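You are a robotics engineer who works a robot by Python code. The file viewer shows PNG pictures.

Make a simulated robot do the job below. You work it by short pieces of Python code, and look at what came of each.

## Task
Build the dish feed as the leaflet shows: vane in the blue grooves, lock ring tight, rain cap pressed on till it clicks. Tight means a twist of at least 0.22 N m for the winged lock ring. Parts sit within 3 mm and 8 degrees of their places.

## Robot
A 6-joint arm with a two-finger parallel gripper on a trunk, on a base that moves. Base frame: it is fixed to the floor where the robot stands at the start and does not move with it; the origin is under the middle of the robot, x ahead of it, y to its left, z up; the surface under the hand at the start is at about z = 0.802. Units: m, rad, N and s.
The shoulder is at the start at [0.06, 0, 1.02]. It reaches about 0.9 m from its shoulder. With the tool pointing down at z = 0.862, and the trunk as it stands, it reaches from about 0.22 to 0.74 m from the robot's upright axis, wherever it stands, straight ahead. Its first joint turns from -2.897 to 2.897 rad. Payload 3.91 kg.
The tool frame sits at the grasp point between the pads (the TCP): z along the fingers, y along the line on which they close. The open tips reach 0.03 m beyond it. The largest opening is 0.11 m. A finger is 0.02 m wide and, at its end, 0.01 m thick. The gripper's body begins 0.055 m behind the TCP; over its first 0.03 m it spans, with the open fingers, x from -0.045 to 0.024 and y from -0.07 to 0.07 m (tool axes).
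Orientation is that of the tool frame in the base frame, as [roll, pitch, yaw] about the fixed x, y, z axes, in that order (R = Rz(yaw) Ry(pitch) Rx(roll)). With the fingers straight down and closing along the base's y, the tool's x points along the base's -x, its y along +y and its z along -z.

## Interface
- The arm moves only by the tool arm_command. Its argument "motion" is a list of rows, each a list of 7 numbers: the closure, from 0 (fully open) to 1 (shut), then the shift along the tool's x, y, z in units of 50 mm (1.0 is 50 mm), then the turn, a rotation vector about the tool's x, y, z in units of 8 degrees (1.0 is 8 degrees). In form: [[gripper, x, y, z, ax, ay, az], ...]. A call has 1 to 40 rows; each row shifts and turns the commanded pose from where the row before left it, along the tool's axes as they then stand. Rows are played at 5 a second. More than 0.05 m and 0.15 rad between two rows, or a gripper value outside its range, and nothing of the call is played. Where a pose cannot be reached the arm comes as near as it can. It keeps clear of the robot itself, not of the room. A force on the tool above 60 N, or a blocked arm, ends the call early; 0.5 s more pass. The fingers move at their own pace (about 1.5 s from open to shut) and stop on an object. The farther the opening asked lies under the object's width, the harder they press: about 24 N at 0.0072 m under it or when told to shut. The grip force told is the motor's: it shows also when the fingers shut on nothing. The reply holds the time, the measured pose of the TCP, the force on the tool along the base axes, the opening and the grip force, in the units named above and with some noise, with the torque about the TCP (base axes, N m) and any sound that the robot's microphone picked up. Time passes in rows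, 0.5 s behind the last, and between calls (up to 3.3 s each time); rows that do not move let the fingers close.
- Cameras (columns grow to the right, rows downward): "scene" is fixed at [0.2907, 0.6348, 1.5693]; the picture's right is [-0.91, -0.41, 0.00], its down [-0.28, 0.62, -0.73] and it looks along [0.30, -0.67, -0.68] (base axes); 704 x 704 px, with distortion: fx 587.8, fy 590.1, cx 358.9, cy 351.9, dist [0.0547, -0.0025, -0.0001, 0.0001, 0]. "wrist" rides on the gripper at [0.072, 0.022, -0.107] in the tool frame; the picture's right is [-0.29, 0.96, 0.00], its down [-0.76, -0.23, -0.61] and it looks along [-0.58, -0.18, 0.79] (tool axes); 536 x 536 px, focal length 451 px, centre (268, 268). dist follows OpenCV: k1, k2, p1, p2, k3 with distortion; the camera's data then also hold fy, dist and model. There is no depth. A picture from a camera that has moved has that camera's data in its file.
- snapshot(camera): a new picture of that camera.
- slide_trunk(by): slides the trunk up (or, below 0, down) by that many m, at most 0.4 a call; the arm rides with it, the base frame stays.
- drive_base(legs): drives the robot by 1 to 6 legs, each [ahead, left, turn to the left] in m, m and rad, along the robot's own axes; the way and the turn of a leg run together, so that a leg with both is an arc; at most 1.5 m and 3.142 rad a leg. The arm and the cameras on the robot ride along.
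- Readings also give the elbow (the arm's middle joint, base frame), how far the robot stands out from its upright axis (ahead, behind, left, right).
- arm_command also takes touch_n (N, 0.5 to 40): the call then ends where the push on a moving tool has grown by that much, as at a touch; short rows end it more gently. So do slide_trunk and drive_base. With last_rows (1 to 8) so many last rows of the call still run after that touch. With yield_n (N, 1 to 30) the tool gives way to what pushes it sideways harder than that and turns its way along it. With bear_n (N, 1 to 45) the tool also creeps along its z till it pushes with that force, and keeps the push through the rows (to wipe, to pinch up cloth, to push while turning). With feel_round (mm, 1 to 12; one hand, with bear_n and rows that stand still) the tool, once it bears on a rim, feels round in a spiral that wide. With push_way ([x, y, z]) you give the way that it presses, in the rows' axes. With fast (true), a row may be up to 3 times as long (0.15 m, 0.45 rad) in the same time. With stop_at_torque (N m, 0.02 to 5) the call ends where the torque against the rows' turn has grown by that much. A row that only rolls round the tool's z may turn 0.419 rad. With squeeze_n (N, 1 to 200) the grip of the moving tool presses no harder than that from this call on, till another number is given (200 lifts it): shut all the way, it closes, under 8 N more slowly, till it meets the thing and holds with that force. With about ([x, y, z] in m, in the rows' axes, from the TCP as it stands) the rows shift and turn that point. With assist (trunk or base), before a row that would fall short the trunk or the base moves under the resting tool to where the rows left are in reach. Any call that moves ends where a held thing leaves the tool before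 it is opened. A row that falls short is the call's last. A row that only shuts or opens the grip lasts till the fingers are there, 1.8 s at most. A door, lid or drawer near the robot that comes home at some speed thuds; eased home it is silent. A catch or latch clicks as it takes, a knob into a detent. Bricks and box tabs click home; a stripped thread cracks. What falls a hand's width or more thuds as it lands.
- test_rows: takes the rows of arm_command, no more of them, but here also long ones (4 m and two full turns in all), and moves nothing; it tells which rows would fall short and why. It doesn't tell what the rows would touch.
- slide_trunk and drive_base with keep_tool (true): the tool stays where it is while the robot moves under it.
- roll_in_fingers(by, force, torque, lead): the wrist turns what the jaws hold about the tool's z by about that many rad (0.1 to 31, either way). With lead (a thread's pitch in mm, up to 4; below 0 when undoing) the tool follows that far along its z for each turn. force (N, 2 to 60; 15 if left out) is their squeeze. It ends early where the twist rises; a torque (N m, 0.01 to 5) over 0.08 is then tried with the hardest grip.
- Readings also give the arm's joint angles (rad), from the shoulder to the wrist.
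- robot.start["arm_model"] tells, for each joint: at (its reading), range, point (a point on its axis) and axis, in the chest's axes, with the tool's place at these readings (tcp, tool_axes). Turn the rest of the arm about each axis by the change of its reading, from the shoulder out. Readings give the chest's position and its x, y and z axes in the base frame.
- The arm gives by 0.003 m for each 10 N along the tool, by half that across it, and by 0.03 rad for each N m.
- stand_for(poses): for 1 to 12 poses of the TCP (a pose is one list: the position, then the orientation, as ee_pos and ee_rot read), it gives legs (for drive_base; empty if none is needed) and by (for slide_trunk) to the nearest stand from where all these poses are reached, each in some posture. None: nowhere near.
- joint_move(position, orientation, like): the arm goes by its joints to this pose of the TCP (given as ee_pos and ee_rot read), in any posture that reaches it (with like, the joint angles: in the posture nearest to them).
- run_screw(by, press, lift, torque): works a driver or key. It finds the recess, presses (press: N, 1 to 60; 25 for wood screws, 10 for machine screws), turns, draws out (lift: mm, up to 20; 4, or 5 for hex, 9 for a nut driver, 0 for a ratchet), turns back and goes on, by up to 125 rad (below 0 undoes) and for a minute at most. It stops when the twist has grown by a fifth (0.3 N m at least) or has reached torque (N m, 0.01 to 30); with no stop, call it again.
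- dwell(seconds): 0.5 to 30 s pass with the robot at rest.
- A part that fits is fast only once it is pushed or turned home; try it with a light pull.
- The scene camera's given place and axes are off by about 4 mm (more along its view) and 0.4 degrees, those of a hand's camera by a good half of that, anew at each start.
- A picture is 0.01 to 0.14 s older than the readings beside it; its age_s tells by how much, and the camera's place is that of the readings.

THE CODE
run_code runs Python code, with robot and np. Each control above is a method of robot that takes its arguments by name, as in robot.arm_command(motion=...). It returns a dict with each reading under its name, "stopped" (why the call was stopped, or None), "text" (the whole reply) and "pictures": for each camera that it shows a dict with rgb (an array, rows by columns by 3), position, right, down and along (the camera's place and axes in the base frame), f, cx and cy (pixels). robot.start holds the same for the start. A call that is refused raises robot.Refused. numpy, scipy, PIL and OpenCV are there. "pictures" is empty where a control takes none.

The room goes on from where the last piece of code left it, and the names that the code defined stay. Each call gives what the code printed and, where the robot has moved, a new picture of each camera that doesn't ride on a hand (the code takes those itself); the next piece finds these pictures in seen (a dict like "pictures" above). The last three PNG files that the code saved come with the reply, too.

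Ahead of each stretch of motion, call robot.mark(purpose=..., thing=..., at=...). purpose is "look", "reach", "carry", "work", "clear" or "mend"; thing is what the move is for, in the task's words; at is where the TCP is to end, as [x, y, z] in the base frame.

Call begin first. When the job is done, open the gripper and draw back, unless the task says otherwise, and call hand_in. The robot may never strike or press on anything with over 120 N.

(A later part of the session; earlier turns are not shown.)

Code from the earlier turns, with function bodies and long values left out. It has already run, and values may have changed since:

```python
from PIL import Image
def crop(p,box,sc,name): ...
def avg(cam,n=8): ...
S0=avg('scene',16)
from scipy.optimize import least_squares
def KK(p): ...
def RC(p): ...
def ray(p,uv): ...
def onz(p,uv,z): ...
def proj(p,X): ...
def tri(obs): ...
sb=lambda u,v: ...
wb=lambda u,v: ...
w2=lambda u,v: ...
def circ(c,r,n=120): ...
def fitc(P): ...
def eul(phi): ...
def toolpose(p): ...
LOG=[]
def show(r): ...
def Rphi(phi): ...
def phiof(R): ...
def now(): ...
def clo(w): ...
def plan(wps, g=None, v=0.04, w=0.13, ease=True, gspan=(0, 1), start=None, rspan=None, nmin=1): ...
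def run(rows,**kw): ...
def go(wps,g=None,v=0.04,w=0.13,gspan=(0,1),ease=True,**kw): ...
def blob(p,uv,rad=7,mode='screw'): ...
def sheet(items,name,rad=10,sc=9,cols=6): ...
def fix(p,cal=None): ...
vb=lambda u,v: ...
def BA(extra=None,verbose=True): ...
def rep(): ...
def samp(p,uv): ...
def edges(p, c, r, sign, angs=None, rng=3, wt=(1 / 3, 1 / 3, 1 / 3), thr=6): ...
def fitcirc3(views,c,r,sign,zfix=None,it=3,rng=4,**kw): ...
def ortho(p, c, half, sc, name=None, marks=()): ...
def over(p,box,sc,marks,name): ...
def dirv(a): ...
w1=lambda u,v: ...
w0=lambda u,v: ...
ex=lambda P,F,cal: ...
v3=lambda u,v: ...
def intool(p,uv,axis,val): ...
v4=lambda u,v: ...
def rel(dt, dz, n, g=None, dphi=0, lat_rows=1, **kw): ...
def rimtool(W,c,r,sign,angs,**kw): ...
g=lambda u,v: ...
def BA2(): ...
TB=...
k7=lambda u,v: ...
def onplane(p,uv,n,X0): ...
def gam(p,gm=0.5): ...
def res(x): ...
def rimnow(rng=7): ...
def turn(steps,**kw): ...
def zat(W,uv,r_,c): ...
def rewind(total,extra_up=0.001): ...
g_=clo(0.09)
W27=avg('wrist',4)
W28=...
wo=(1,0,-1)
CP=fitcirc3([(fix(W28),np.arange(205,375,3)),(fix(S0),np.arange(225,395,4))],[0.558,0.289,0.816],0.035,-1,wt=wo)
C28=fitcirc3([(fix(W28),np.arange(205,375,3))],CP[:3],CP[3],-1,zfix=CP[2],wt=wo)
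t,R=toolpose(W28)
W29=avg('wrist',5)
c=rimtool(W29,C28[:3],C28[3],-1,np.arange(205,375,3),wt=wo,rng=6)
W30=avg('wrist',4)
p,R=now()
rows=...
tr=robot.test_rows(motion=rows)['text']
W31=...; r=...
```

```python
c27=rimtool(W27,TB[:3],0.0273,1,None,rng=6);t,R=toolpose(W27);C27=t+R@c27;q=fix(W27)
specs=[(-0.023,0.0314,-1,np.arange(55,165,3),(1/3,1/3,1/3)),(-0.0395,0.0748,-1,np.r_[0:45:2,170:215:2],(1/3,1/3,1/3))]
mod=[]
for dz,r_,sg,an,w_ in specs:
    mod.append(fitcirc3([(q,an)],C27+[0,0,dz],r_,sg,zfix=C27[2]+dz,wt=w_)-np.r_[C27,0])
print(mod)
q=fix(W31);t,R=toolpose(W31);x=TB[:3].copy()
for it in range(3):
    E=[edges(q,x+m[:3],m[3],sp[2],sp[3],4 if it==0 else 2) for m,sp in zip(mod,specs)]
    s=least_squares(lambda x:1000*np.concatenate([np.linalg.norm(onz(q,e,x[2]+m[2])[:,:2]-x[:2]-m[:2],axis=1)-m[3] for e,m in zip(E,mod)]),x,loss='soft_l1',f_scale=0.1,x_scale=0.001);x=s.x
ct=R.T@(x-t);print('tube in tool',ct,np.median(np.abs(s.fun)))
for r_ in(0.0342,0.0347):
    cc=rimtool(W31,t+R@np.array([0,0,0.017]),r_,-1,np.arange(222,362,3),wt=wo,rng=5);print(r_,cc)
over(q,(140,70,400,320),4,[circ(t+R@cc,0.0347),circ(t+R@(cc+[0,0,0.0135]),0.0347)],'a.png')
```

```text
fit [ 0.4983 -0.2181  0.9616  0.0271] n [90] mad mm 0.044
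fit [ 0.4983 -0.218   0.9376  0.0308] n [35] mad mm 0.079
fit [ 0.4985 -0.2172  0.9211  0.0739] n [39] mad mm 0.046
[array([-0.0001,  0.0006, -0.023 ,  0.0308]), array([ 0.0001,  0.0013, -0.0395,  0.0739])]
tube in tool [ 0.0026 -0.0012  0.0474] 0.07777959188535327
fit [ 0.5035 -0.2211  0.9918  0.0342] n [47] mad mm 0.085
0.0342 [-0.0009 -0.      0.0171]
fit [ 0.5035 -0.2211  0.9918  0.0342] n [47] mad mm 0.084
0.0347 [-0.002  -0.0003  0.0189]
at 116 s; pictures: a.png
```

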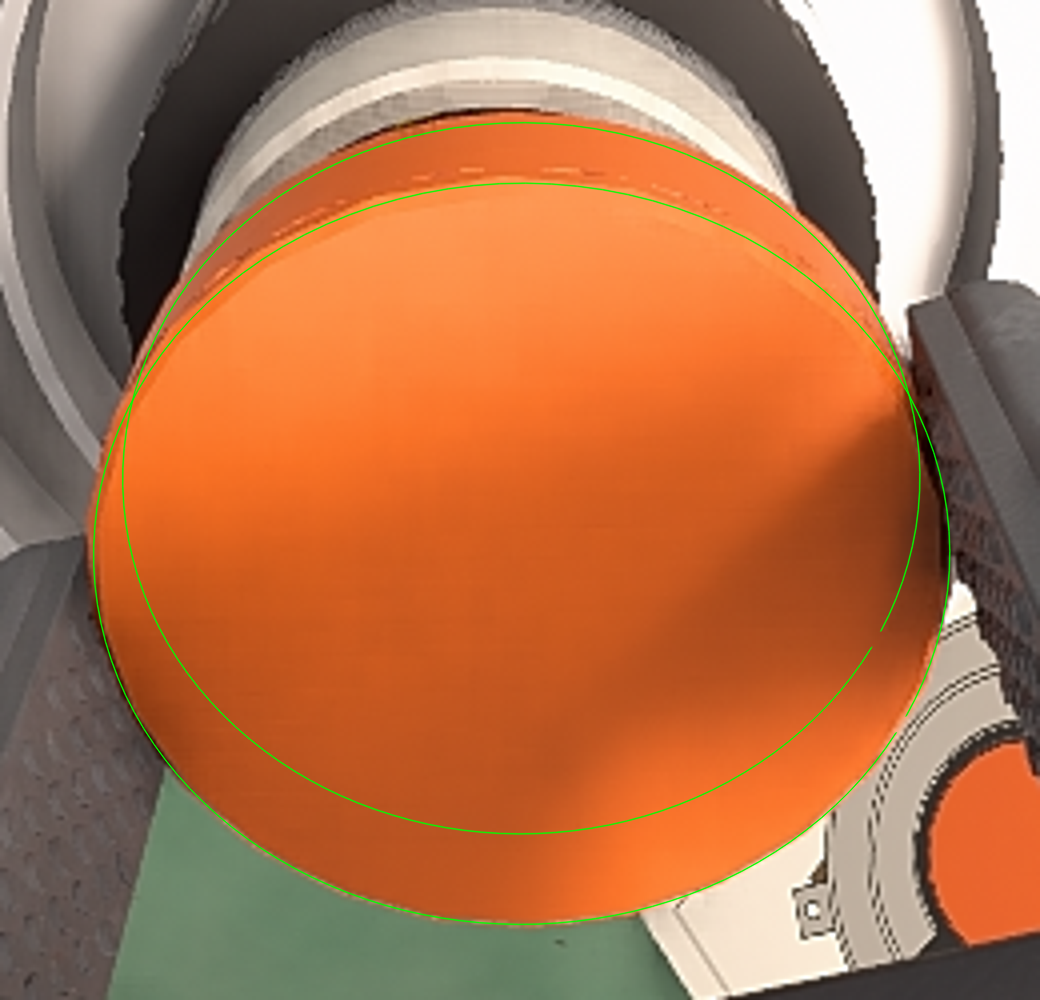

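```python
for W,nm in((W29,'open'),(W30,'closed'),(W31,'now')):
    t,R=toolpose(W);q=fix(W);ph=phiof(R)
    an=np.arange(-85,50,2) if nm!='now' else np.arange(-65,30,2)
    eb=edges(q,t+R@np.array([0,0,0.032]),0.035,-1,ph+an,rng=6,wt=wo)
    et=edges(q,t+R@np.array([0,0,0.018]),0.035,-1,ph+(np.arange(70,255,2) if nm=='open' else np.arange(115,235,2)),rng=6,wt=wo)
    print(nm,'bottom',fitc(intool(W,eb,2,0.032)),'top',[fitc(intool(W,et,2,z)) for z in(0.017,0.019)])
    for r_ in(0.0345,0.035):
        s=least_squares(lambda x:1000*np.r_[np.linalg.norm(intool(W,eb,2,x[2])[:,:2]-x[:2],axis=1)-r_,np.linalg.norm(intool(W,et,2,x[3])[:,:2]-x[:2],axis=1)-r_],[0,0,0.032,0.018],loss='soft_l1',f_scale=0.1,x_scale=0.001);print('   ',r_,s.x)
```

```text
open bottom (array([0.0008, 0.0004]), np.float64(0.03404), np.float64(0.00022)) top [(array([0.0009, 0.0004]), np.float64(0.03413), np.float64(0.00011)), (array([-0.0002,  0.0001]), np.float64(0.03468), np.float64(0.00011))]
    0.0345 [0.0001 0.0002 0.0329 0.0184]
    0.035 [-0.0009 -0.0002  0.0349  0.0202]
closed bottom (array([-0.0004, -0.0001]), np.float64(0.03414), np.float64(0.00022)) top [(array([-0.0007,  0.0001]), np.float64(0.03438), np.float64(0.00011)), (array([-0.0019, -0.0003]), np.float64(0.03493), np.float64(0.00011))]
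    0.0345 [-0.0005 -0.      0.0311  0.017 ]
    0.035 [-0.0016 -0.0003  0.0331  0.0188]
now bottom (array([-0.0013, -0.0003]), np.float64(0.0349), np.float64(6e-05)) top [(array([-0.0008, -0.0001]), np.float64(0.03424), np.float64(0.0001)), (array([-0.002 , -0.0004]), np.float64(0.03479), np.float64(0.0001))]
    0.0345 [-0.0007 -0.0001  0.0312  0.0172]
    0.035 [-0.0017 -0.0004  0.0332  0.019 ]
at 116 s; pictures: none, as the robot has not moved
```

```python
robot.mark(purpose='carry',thing='rain cap',at=[0.5,-0.2175,0.981])
r=rel((0.0036,-0.001),0.030,10,lat_rows=2,touch_n=5)
W32=avg('wrist',4);crop(gam(W32,.8),(0,0,536,536),2,'a.png')
crop(avg('scene',6),(390,200,530,350),7,'b.png')
def tubetool(W):
    q=fix(W);t,R=toolpose(W);x=TB[:3].copy()
    for it in range(3):
        E=[edges(q,x+m[:3],m[3],sp[2],sp[3],4 if it==0 else 2) for m,sp in zip(mod,specs)]
        s=least_squares(lambda x:1000*np.concatenate([np.linalg.norm(onz(q,e,x[2]+m[2])[:,:2]-x[:2]-m[:2],axis=1)-m[3] for e,m in zip(E,mod) if len(e)>1]),x,loss='soft_l1',f_scale=0.1,x_scale=0.001);x=s.x
    return R.T@(x-t)
print(tubetool(W32))
```

```text
clock: 118.6
ee_pos: [0.4994, -0.2161, 0.9842]
ee_rot: [3.138, 0.003, 2.182]
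force: [1.3, -1.5, 0.0]
ft_torque: [-0.07, -0.07, -0.02]
opening: 0.0692
grasp_force: 24.2
joint angles: [0.805, 0.375, 0.0, 1.67, 0.003, 1.093, -0.026]
joints allow a turn about the tool's z of: [2.967, -2.967]
stopped in row 10: the force on the tool changed by as much as was asked; the commanded pose now lies on the row's line, as far along as the tool got
cam-pose [ 0.4983 -0.2164  0.9826] 125.07 zaxis [ 0.0042 -0.0005 -1.    ] stopped stopped in row 10: the force on the tool changed by as much as was asked; the commanded pose now lies on the row's line, as far along as the tool got
[-0.0016 -0.0001  0.022 ]
at 119 s; pictures: scene, a.png, b.png
```

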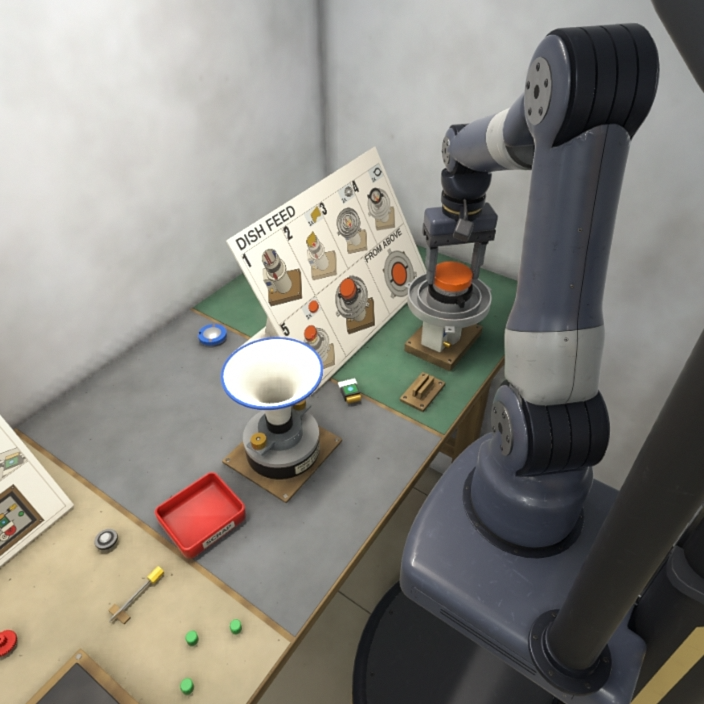

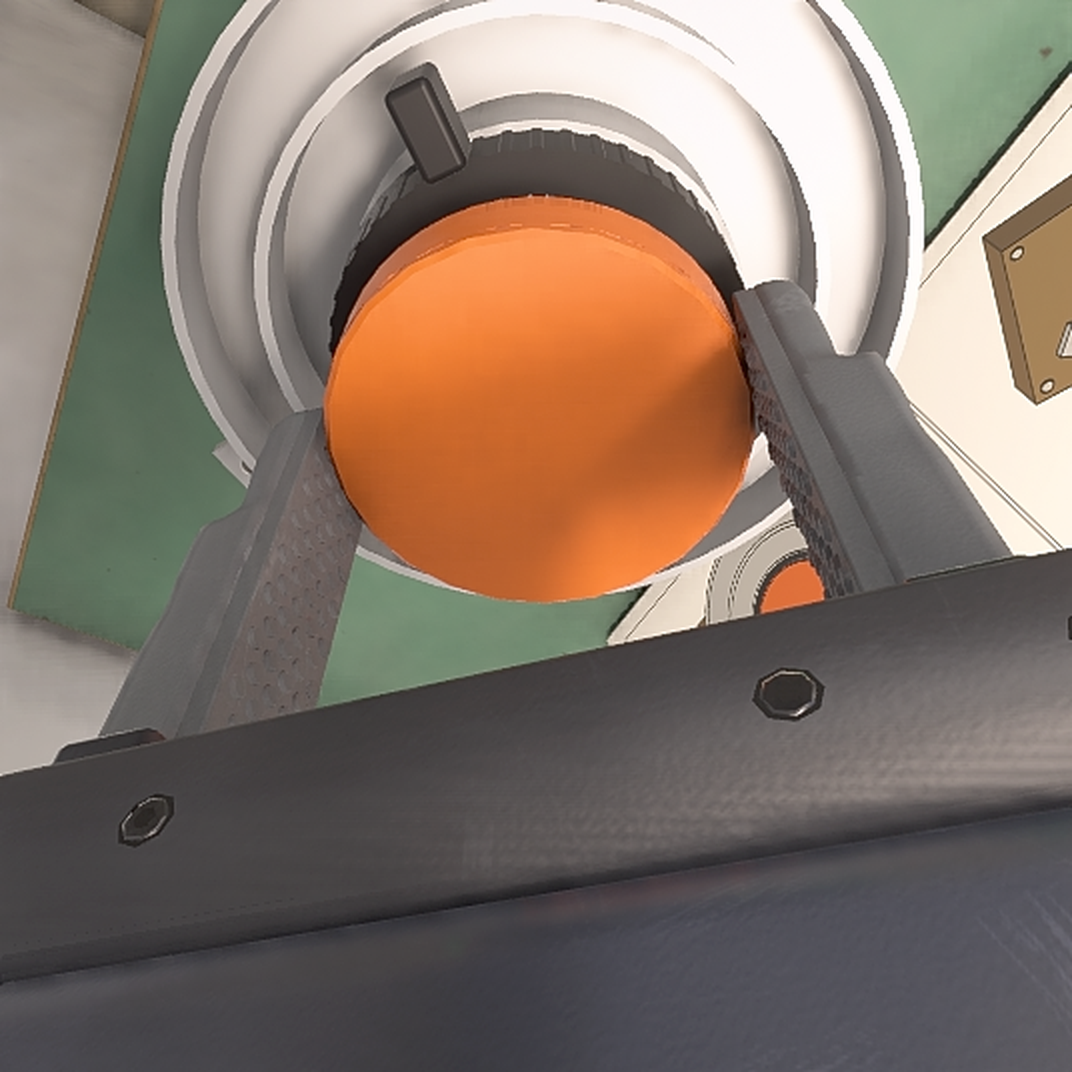

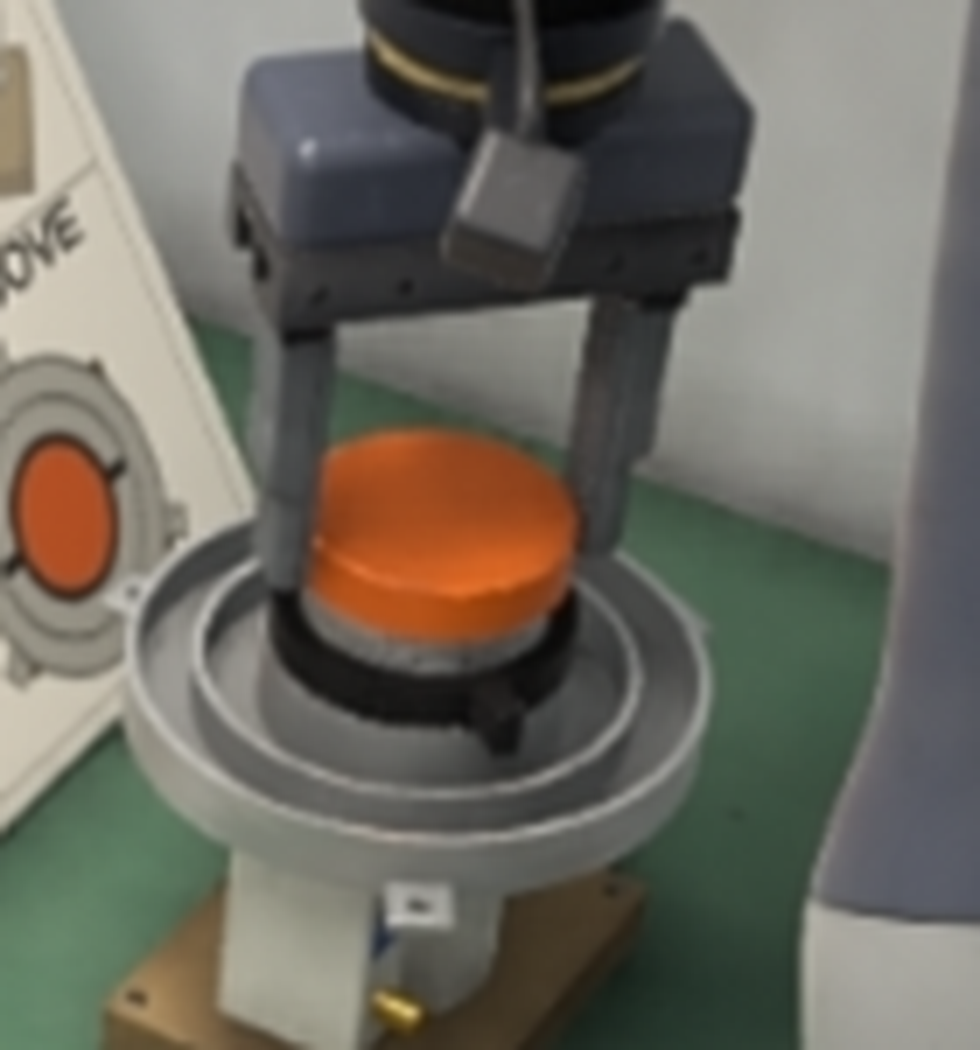

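```python
robot.mark(purpose='work',thing='rain cap',at=[0.4995,-0.217,0.980])
r=run([[1,-0.0005/0.05,0,0.002/0.05,0,0,0]]+[[1,0,0,0.002/0.05,0,0,0]]*4+[[1,0,0,0,0,0,0]]*2,touch_n=32)
W33=avg('wrist',4);crop(gam(W33,.8),(0,0,536,536),2,'a.png');print(tubetool(W33))
crop(avg('scene',6),(390,200,530,350),7,'b.png')
```

```text
clock: 120.2
ee_pos: [0.4994, -0.2167, 0.9805]
ee_rot: [3.138, 0.01, 2.181]
force: [2.8, 1.1, 19.3]
mean force: [3.29, 1.34, 19.78]
ft_torque: [-0.01, -0.03, -0.01]
opening: 0.0692
grasp_force: 24.4
joint angles: [0.806, 0.379, 0.0, 1.672, 0.003, 1.082, -0.026]
joints allow a turn about the tool's z of: [2.967, -2.967]
heard: snap
cam-pose [ 0.4997 -0.216   0.9806] 124.97 zaxis [ 0.0072 -0.0046 -1.    ] stopped None
[-0.0011 -0.0003  0.0204]
at 120 s; pictures: scene, a.png, b.png
```

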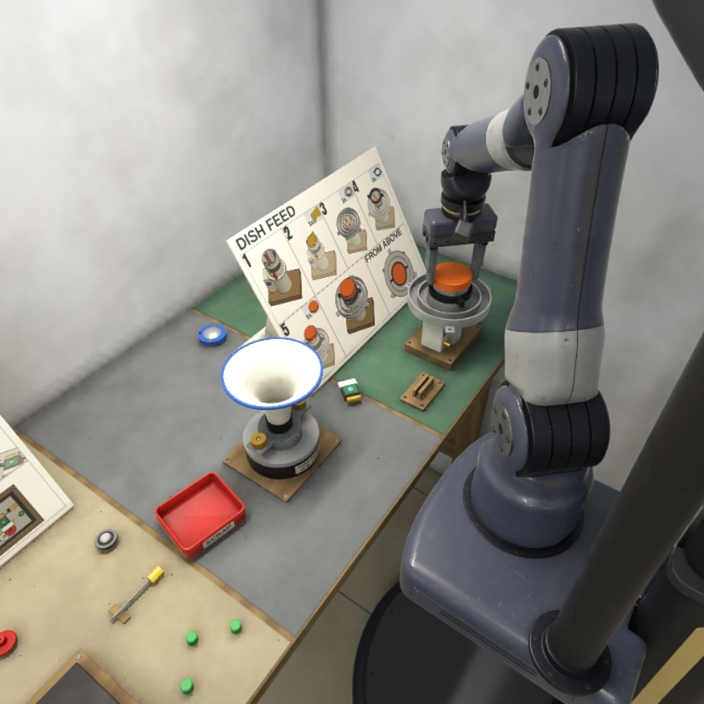

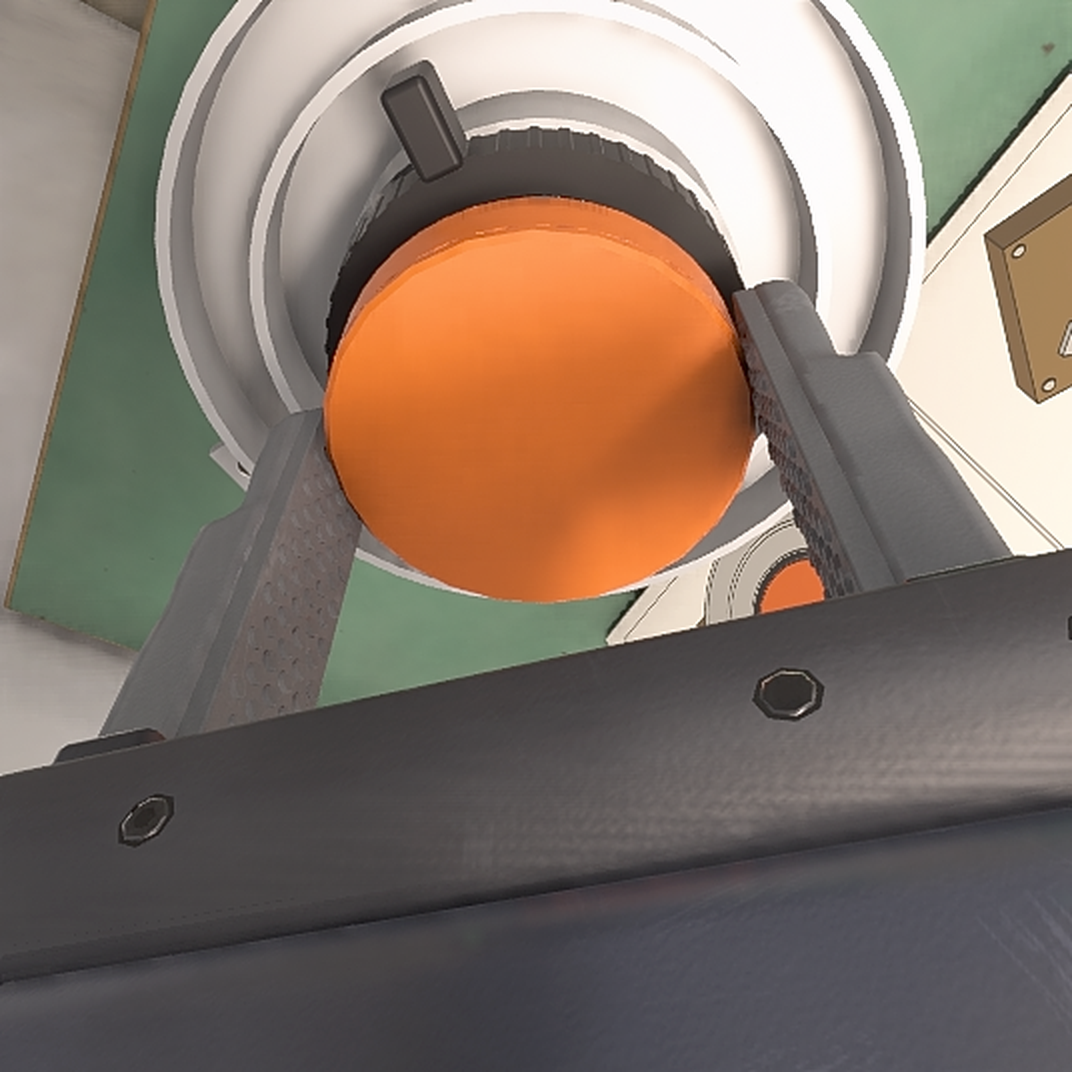

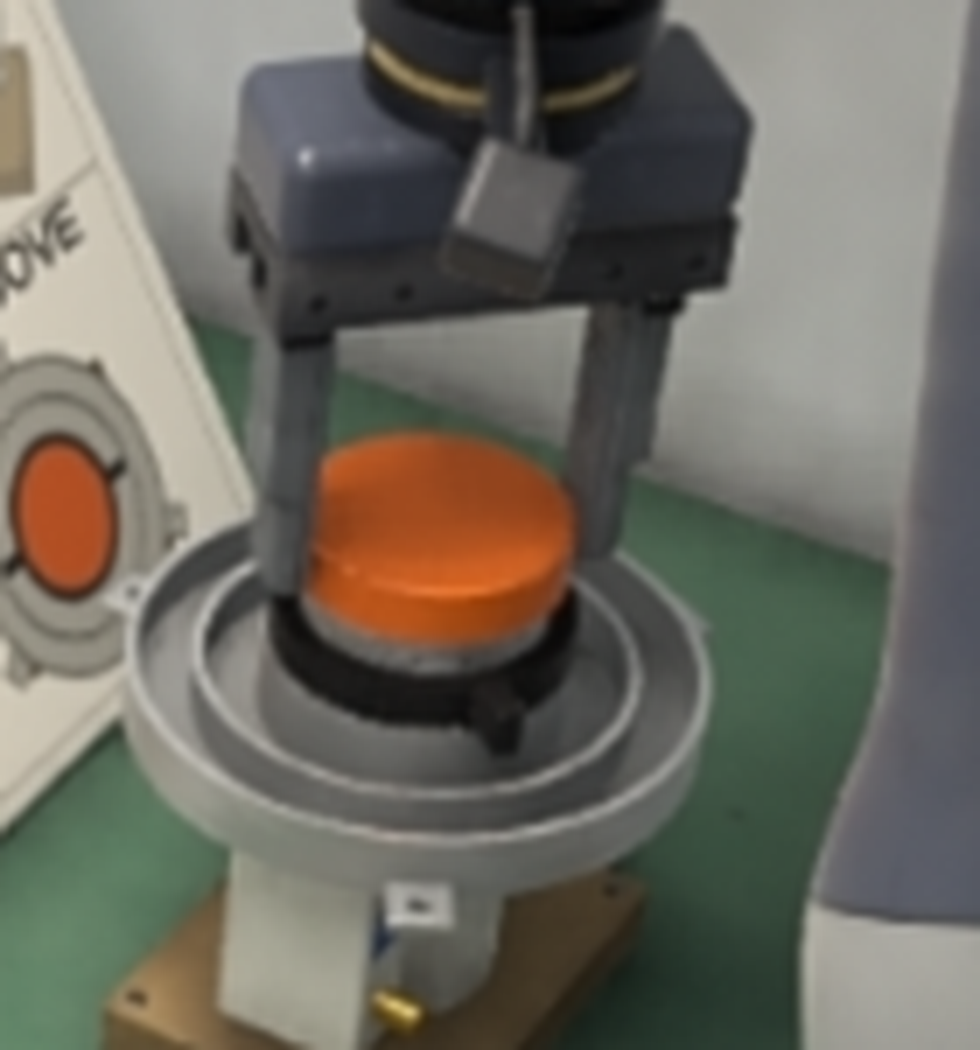

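```python
r=run([[1,0,0,-d/0.05,0,0,0] for d in(0.004,0.003,0.002,0.0008)]+[[1,0,0,0,0,0,0]]*3)
W34=avg('wrist',4);print(tubetool(W34))
```

```text
clock: 121.6
ee_pos: [0.4994, -0.2168, 0.9805]
ee_rot: [3.14, 0.009, 2.181]
force: [4.6, -0.6, -4.7]
mean force: [3.55, -1.26, -4.12]
ft_torque: [-0.17, -0.06, -0.03]
opening: 0.0692
grasp_force: 23.7
joint angles: [0.805, 0.377, 0.0, 1.674, 0.002, 1.084, -0.024]
joints allow a turn about the tool's z of: [2.967, -2.967]
cam-pose [ 0.4998 -0.216   0.9806] 124.98 zaxis [ 0.005  -0.0031 -1.    ] stopped None
[-0.0011 -0.0003  0.0204]
at 122 s; pictures: scene
```

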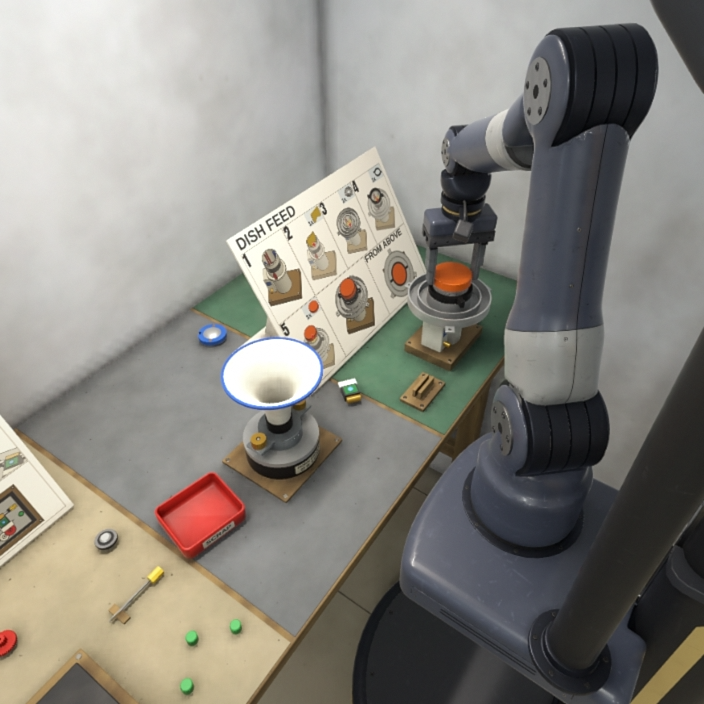

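```python
robot.mark(purpose='clear',thing='rain cap',at=[0.499,-0.216,1.12])
g_=clo(0.088)
r=run([[g_,0,0,0,0,0,0]]+[[gg,0,0,-d/0.05,0,0,0] for gg,d in zip((g_*0.7,g_*0.35,0,0,0,0),(0.01,0.024,0.035,0.035,0.024,0.012))])
W35=avg('wrist',4);crop(gam(W35,.8),(0,0,536,536),2,'a.png')
S35=avg('scene',10);crop(S35,(390,220,530,370),7,'b.png')
d=np.abs(S35['rgb'].astype(int)-S0['rgb']).max(2);Image.fromarray(np.clip(d*4,0,255).astype(np.uint8)).save('c.png')
print([l for x in LOG for l in x['text'].split('\n') if 'heard' in l])
```

```text
clock: 124.5
ee_pos: [0.4994, -0.2157, 1.1228]
ee_rot: [3.14, 0.002, 2.184]
force: [-0.8, -0.1, -0.1]
ft_torque: [0.0, 0.02, -0.01]
opening: 0.1099
grasp_force: 0.0
joint angles: [0.803, 0.244, 0.0, 1.391, 0.002, 1.504, -0.021]
joints allow a turn about the tool's z of: [2.967, -2.967]
cam-pose [ 0.5003 -0.2173  1.1222] 125.01 zaxis [ 0.0017 -0.0008 -1.    ] stopped None
['heard: snap']
at 124 s; pictures: scene, a.png, b.png, c.png
```

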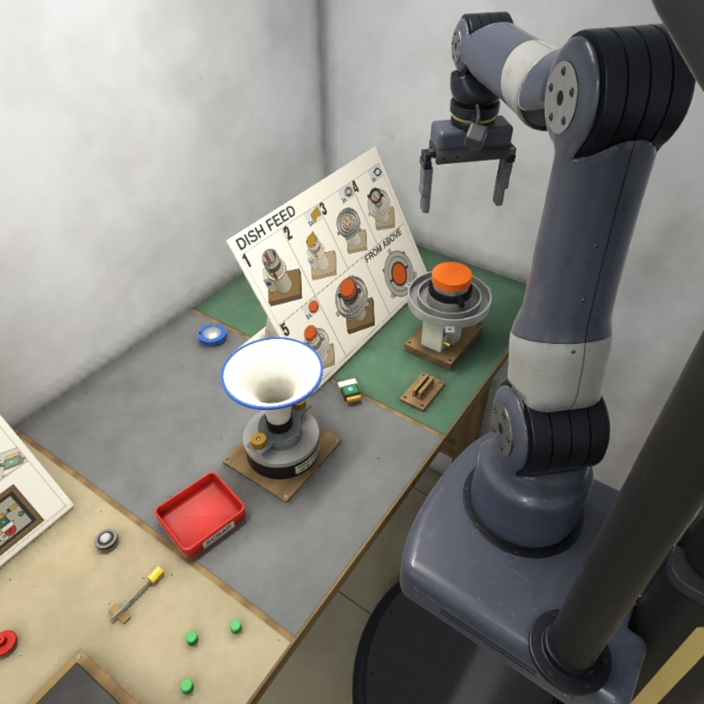

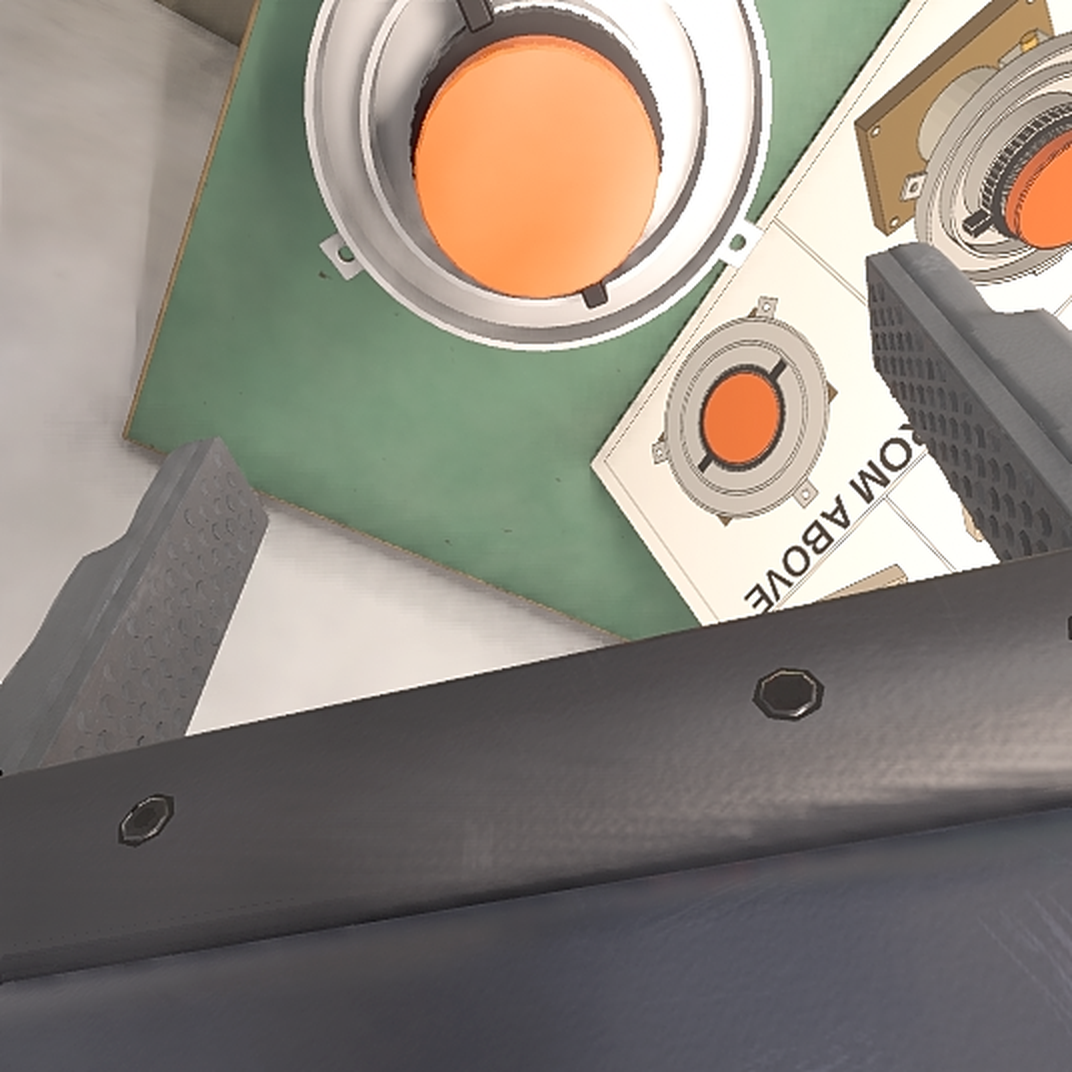

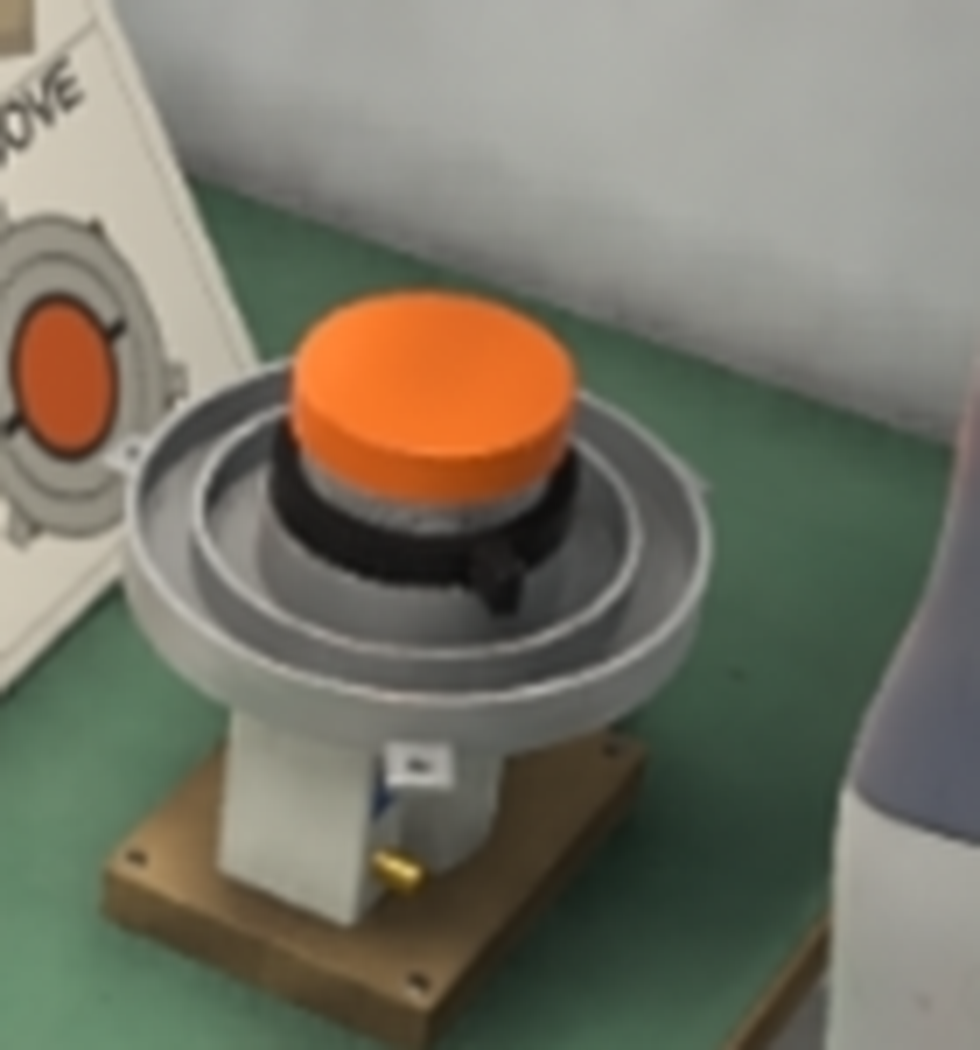

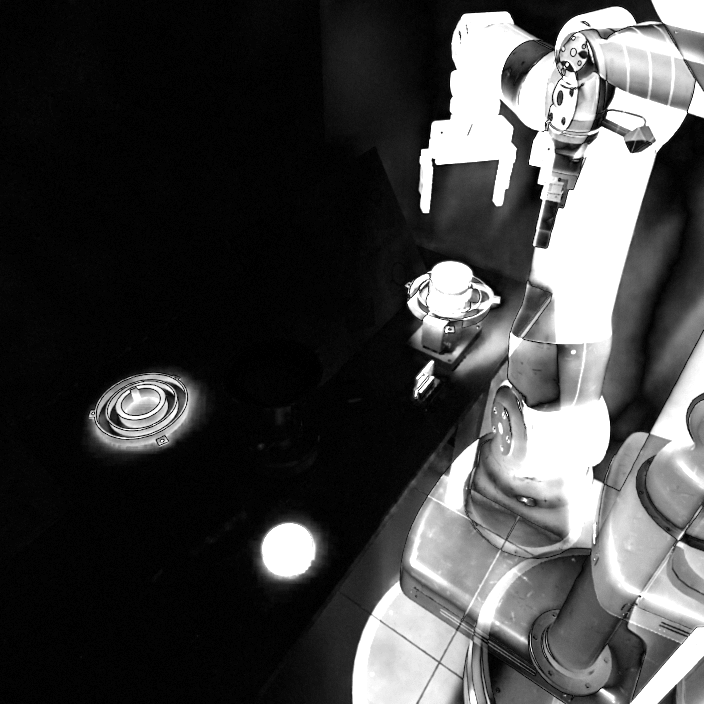

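Request:
hand_in()

```text
Handed in.
```

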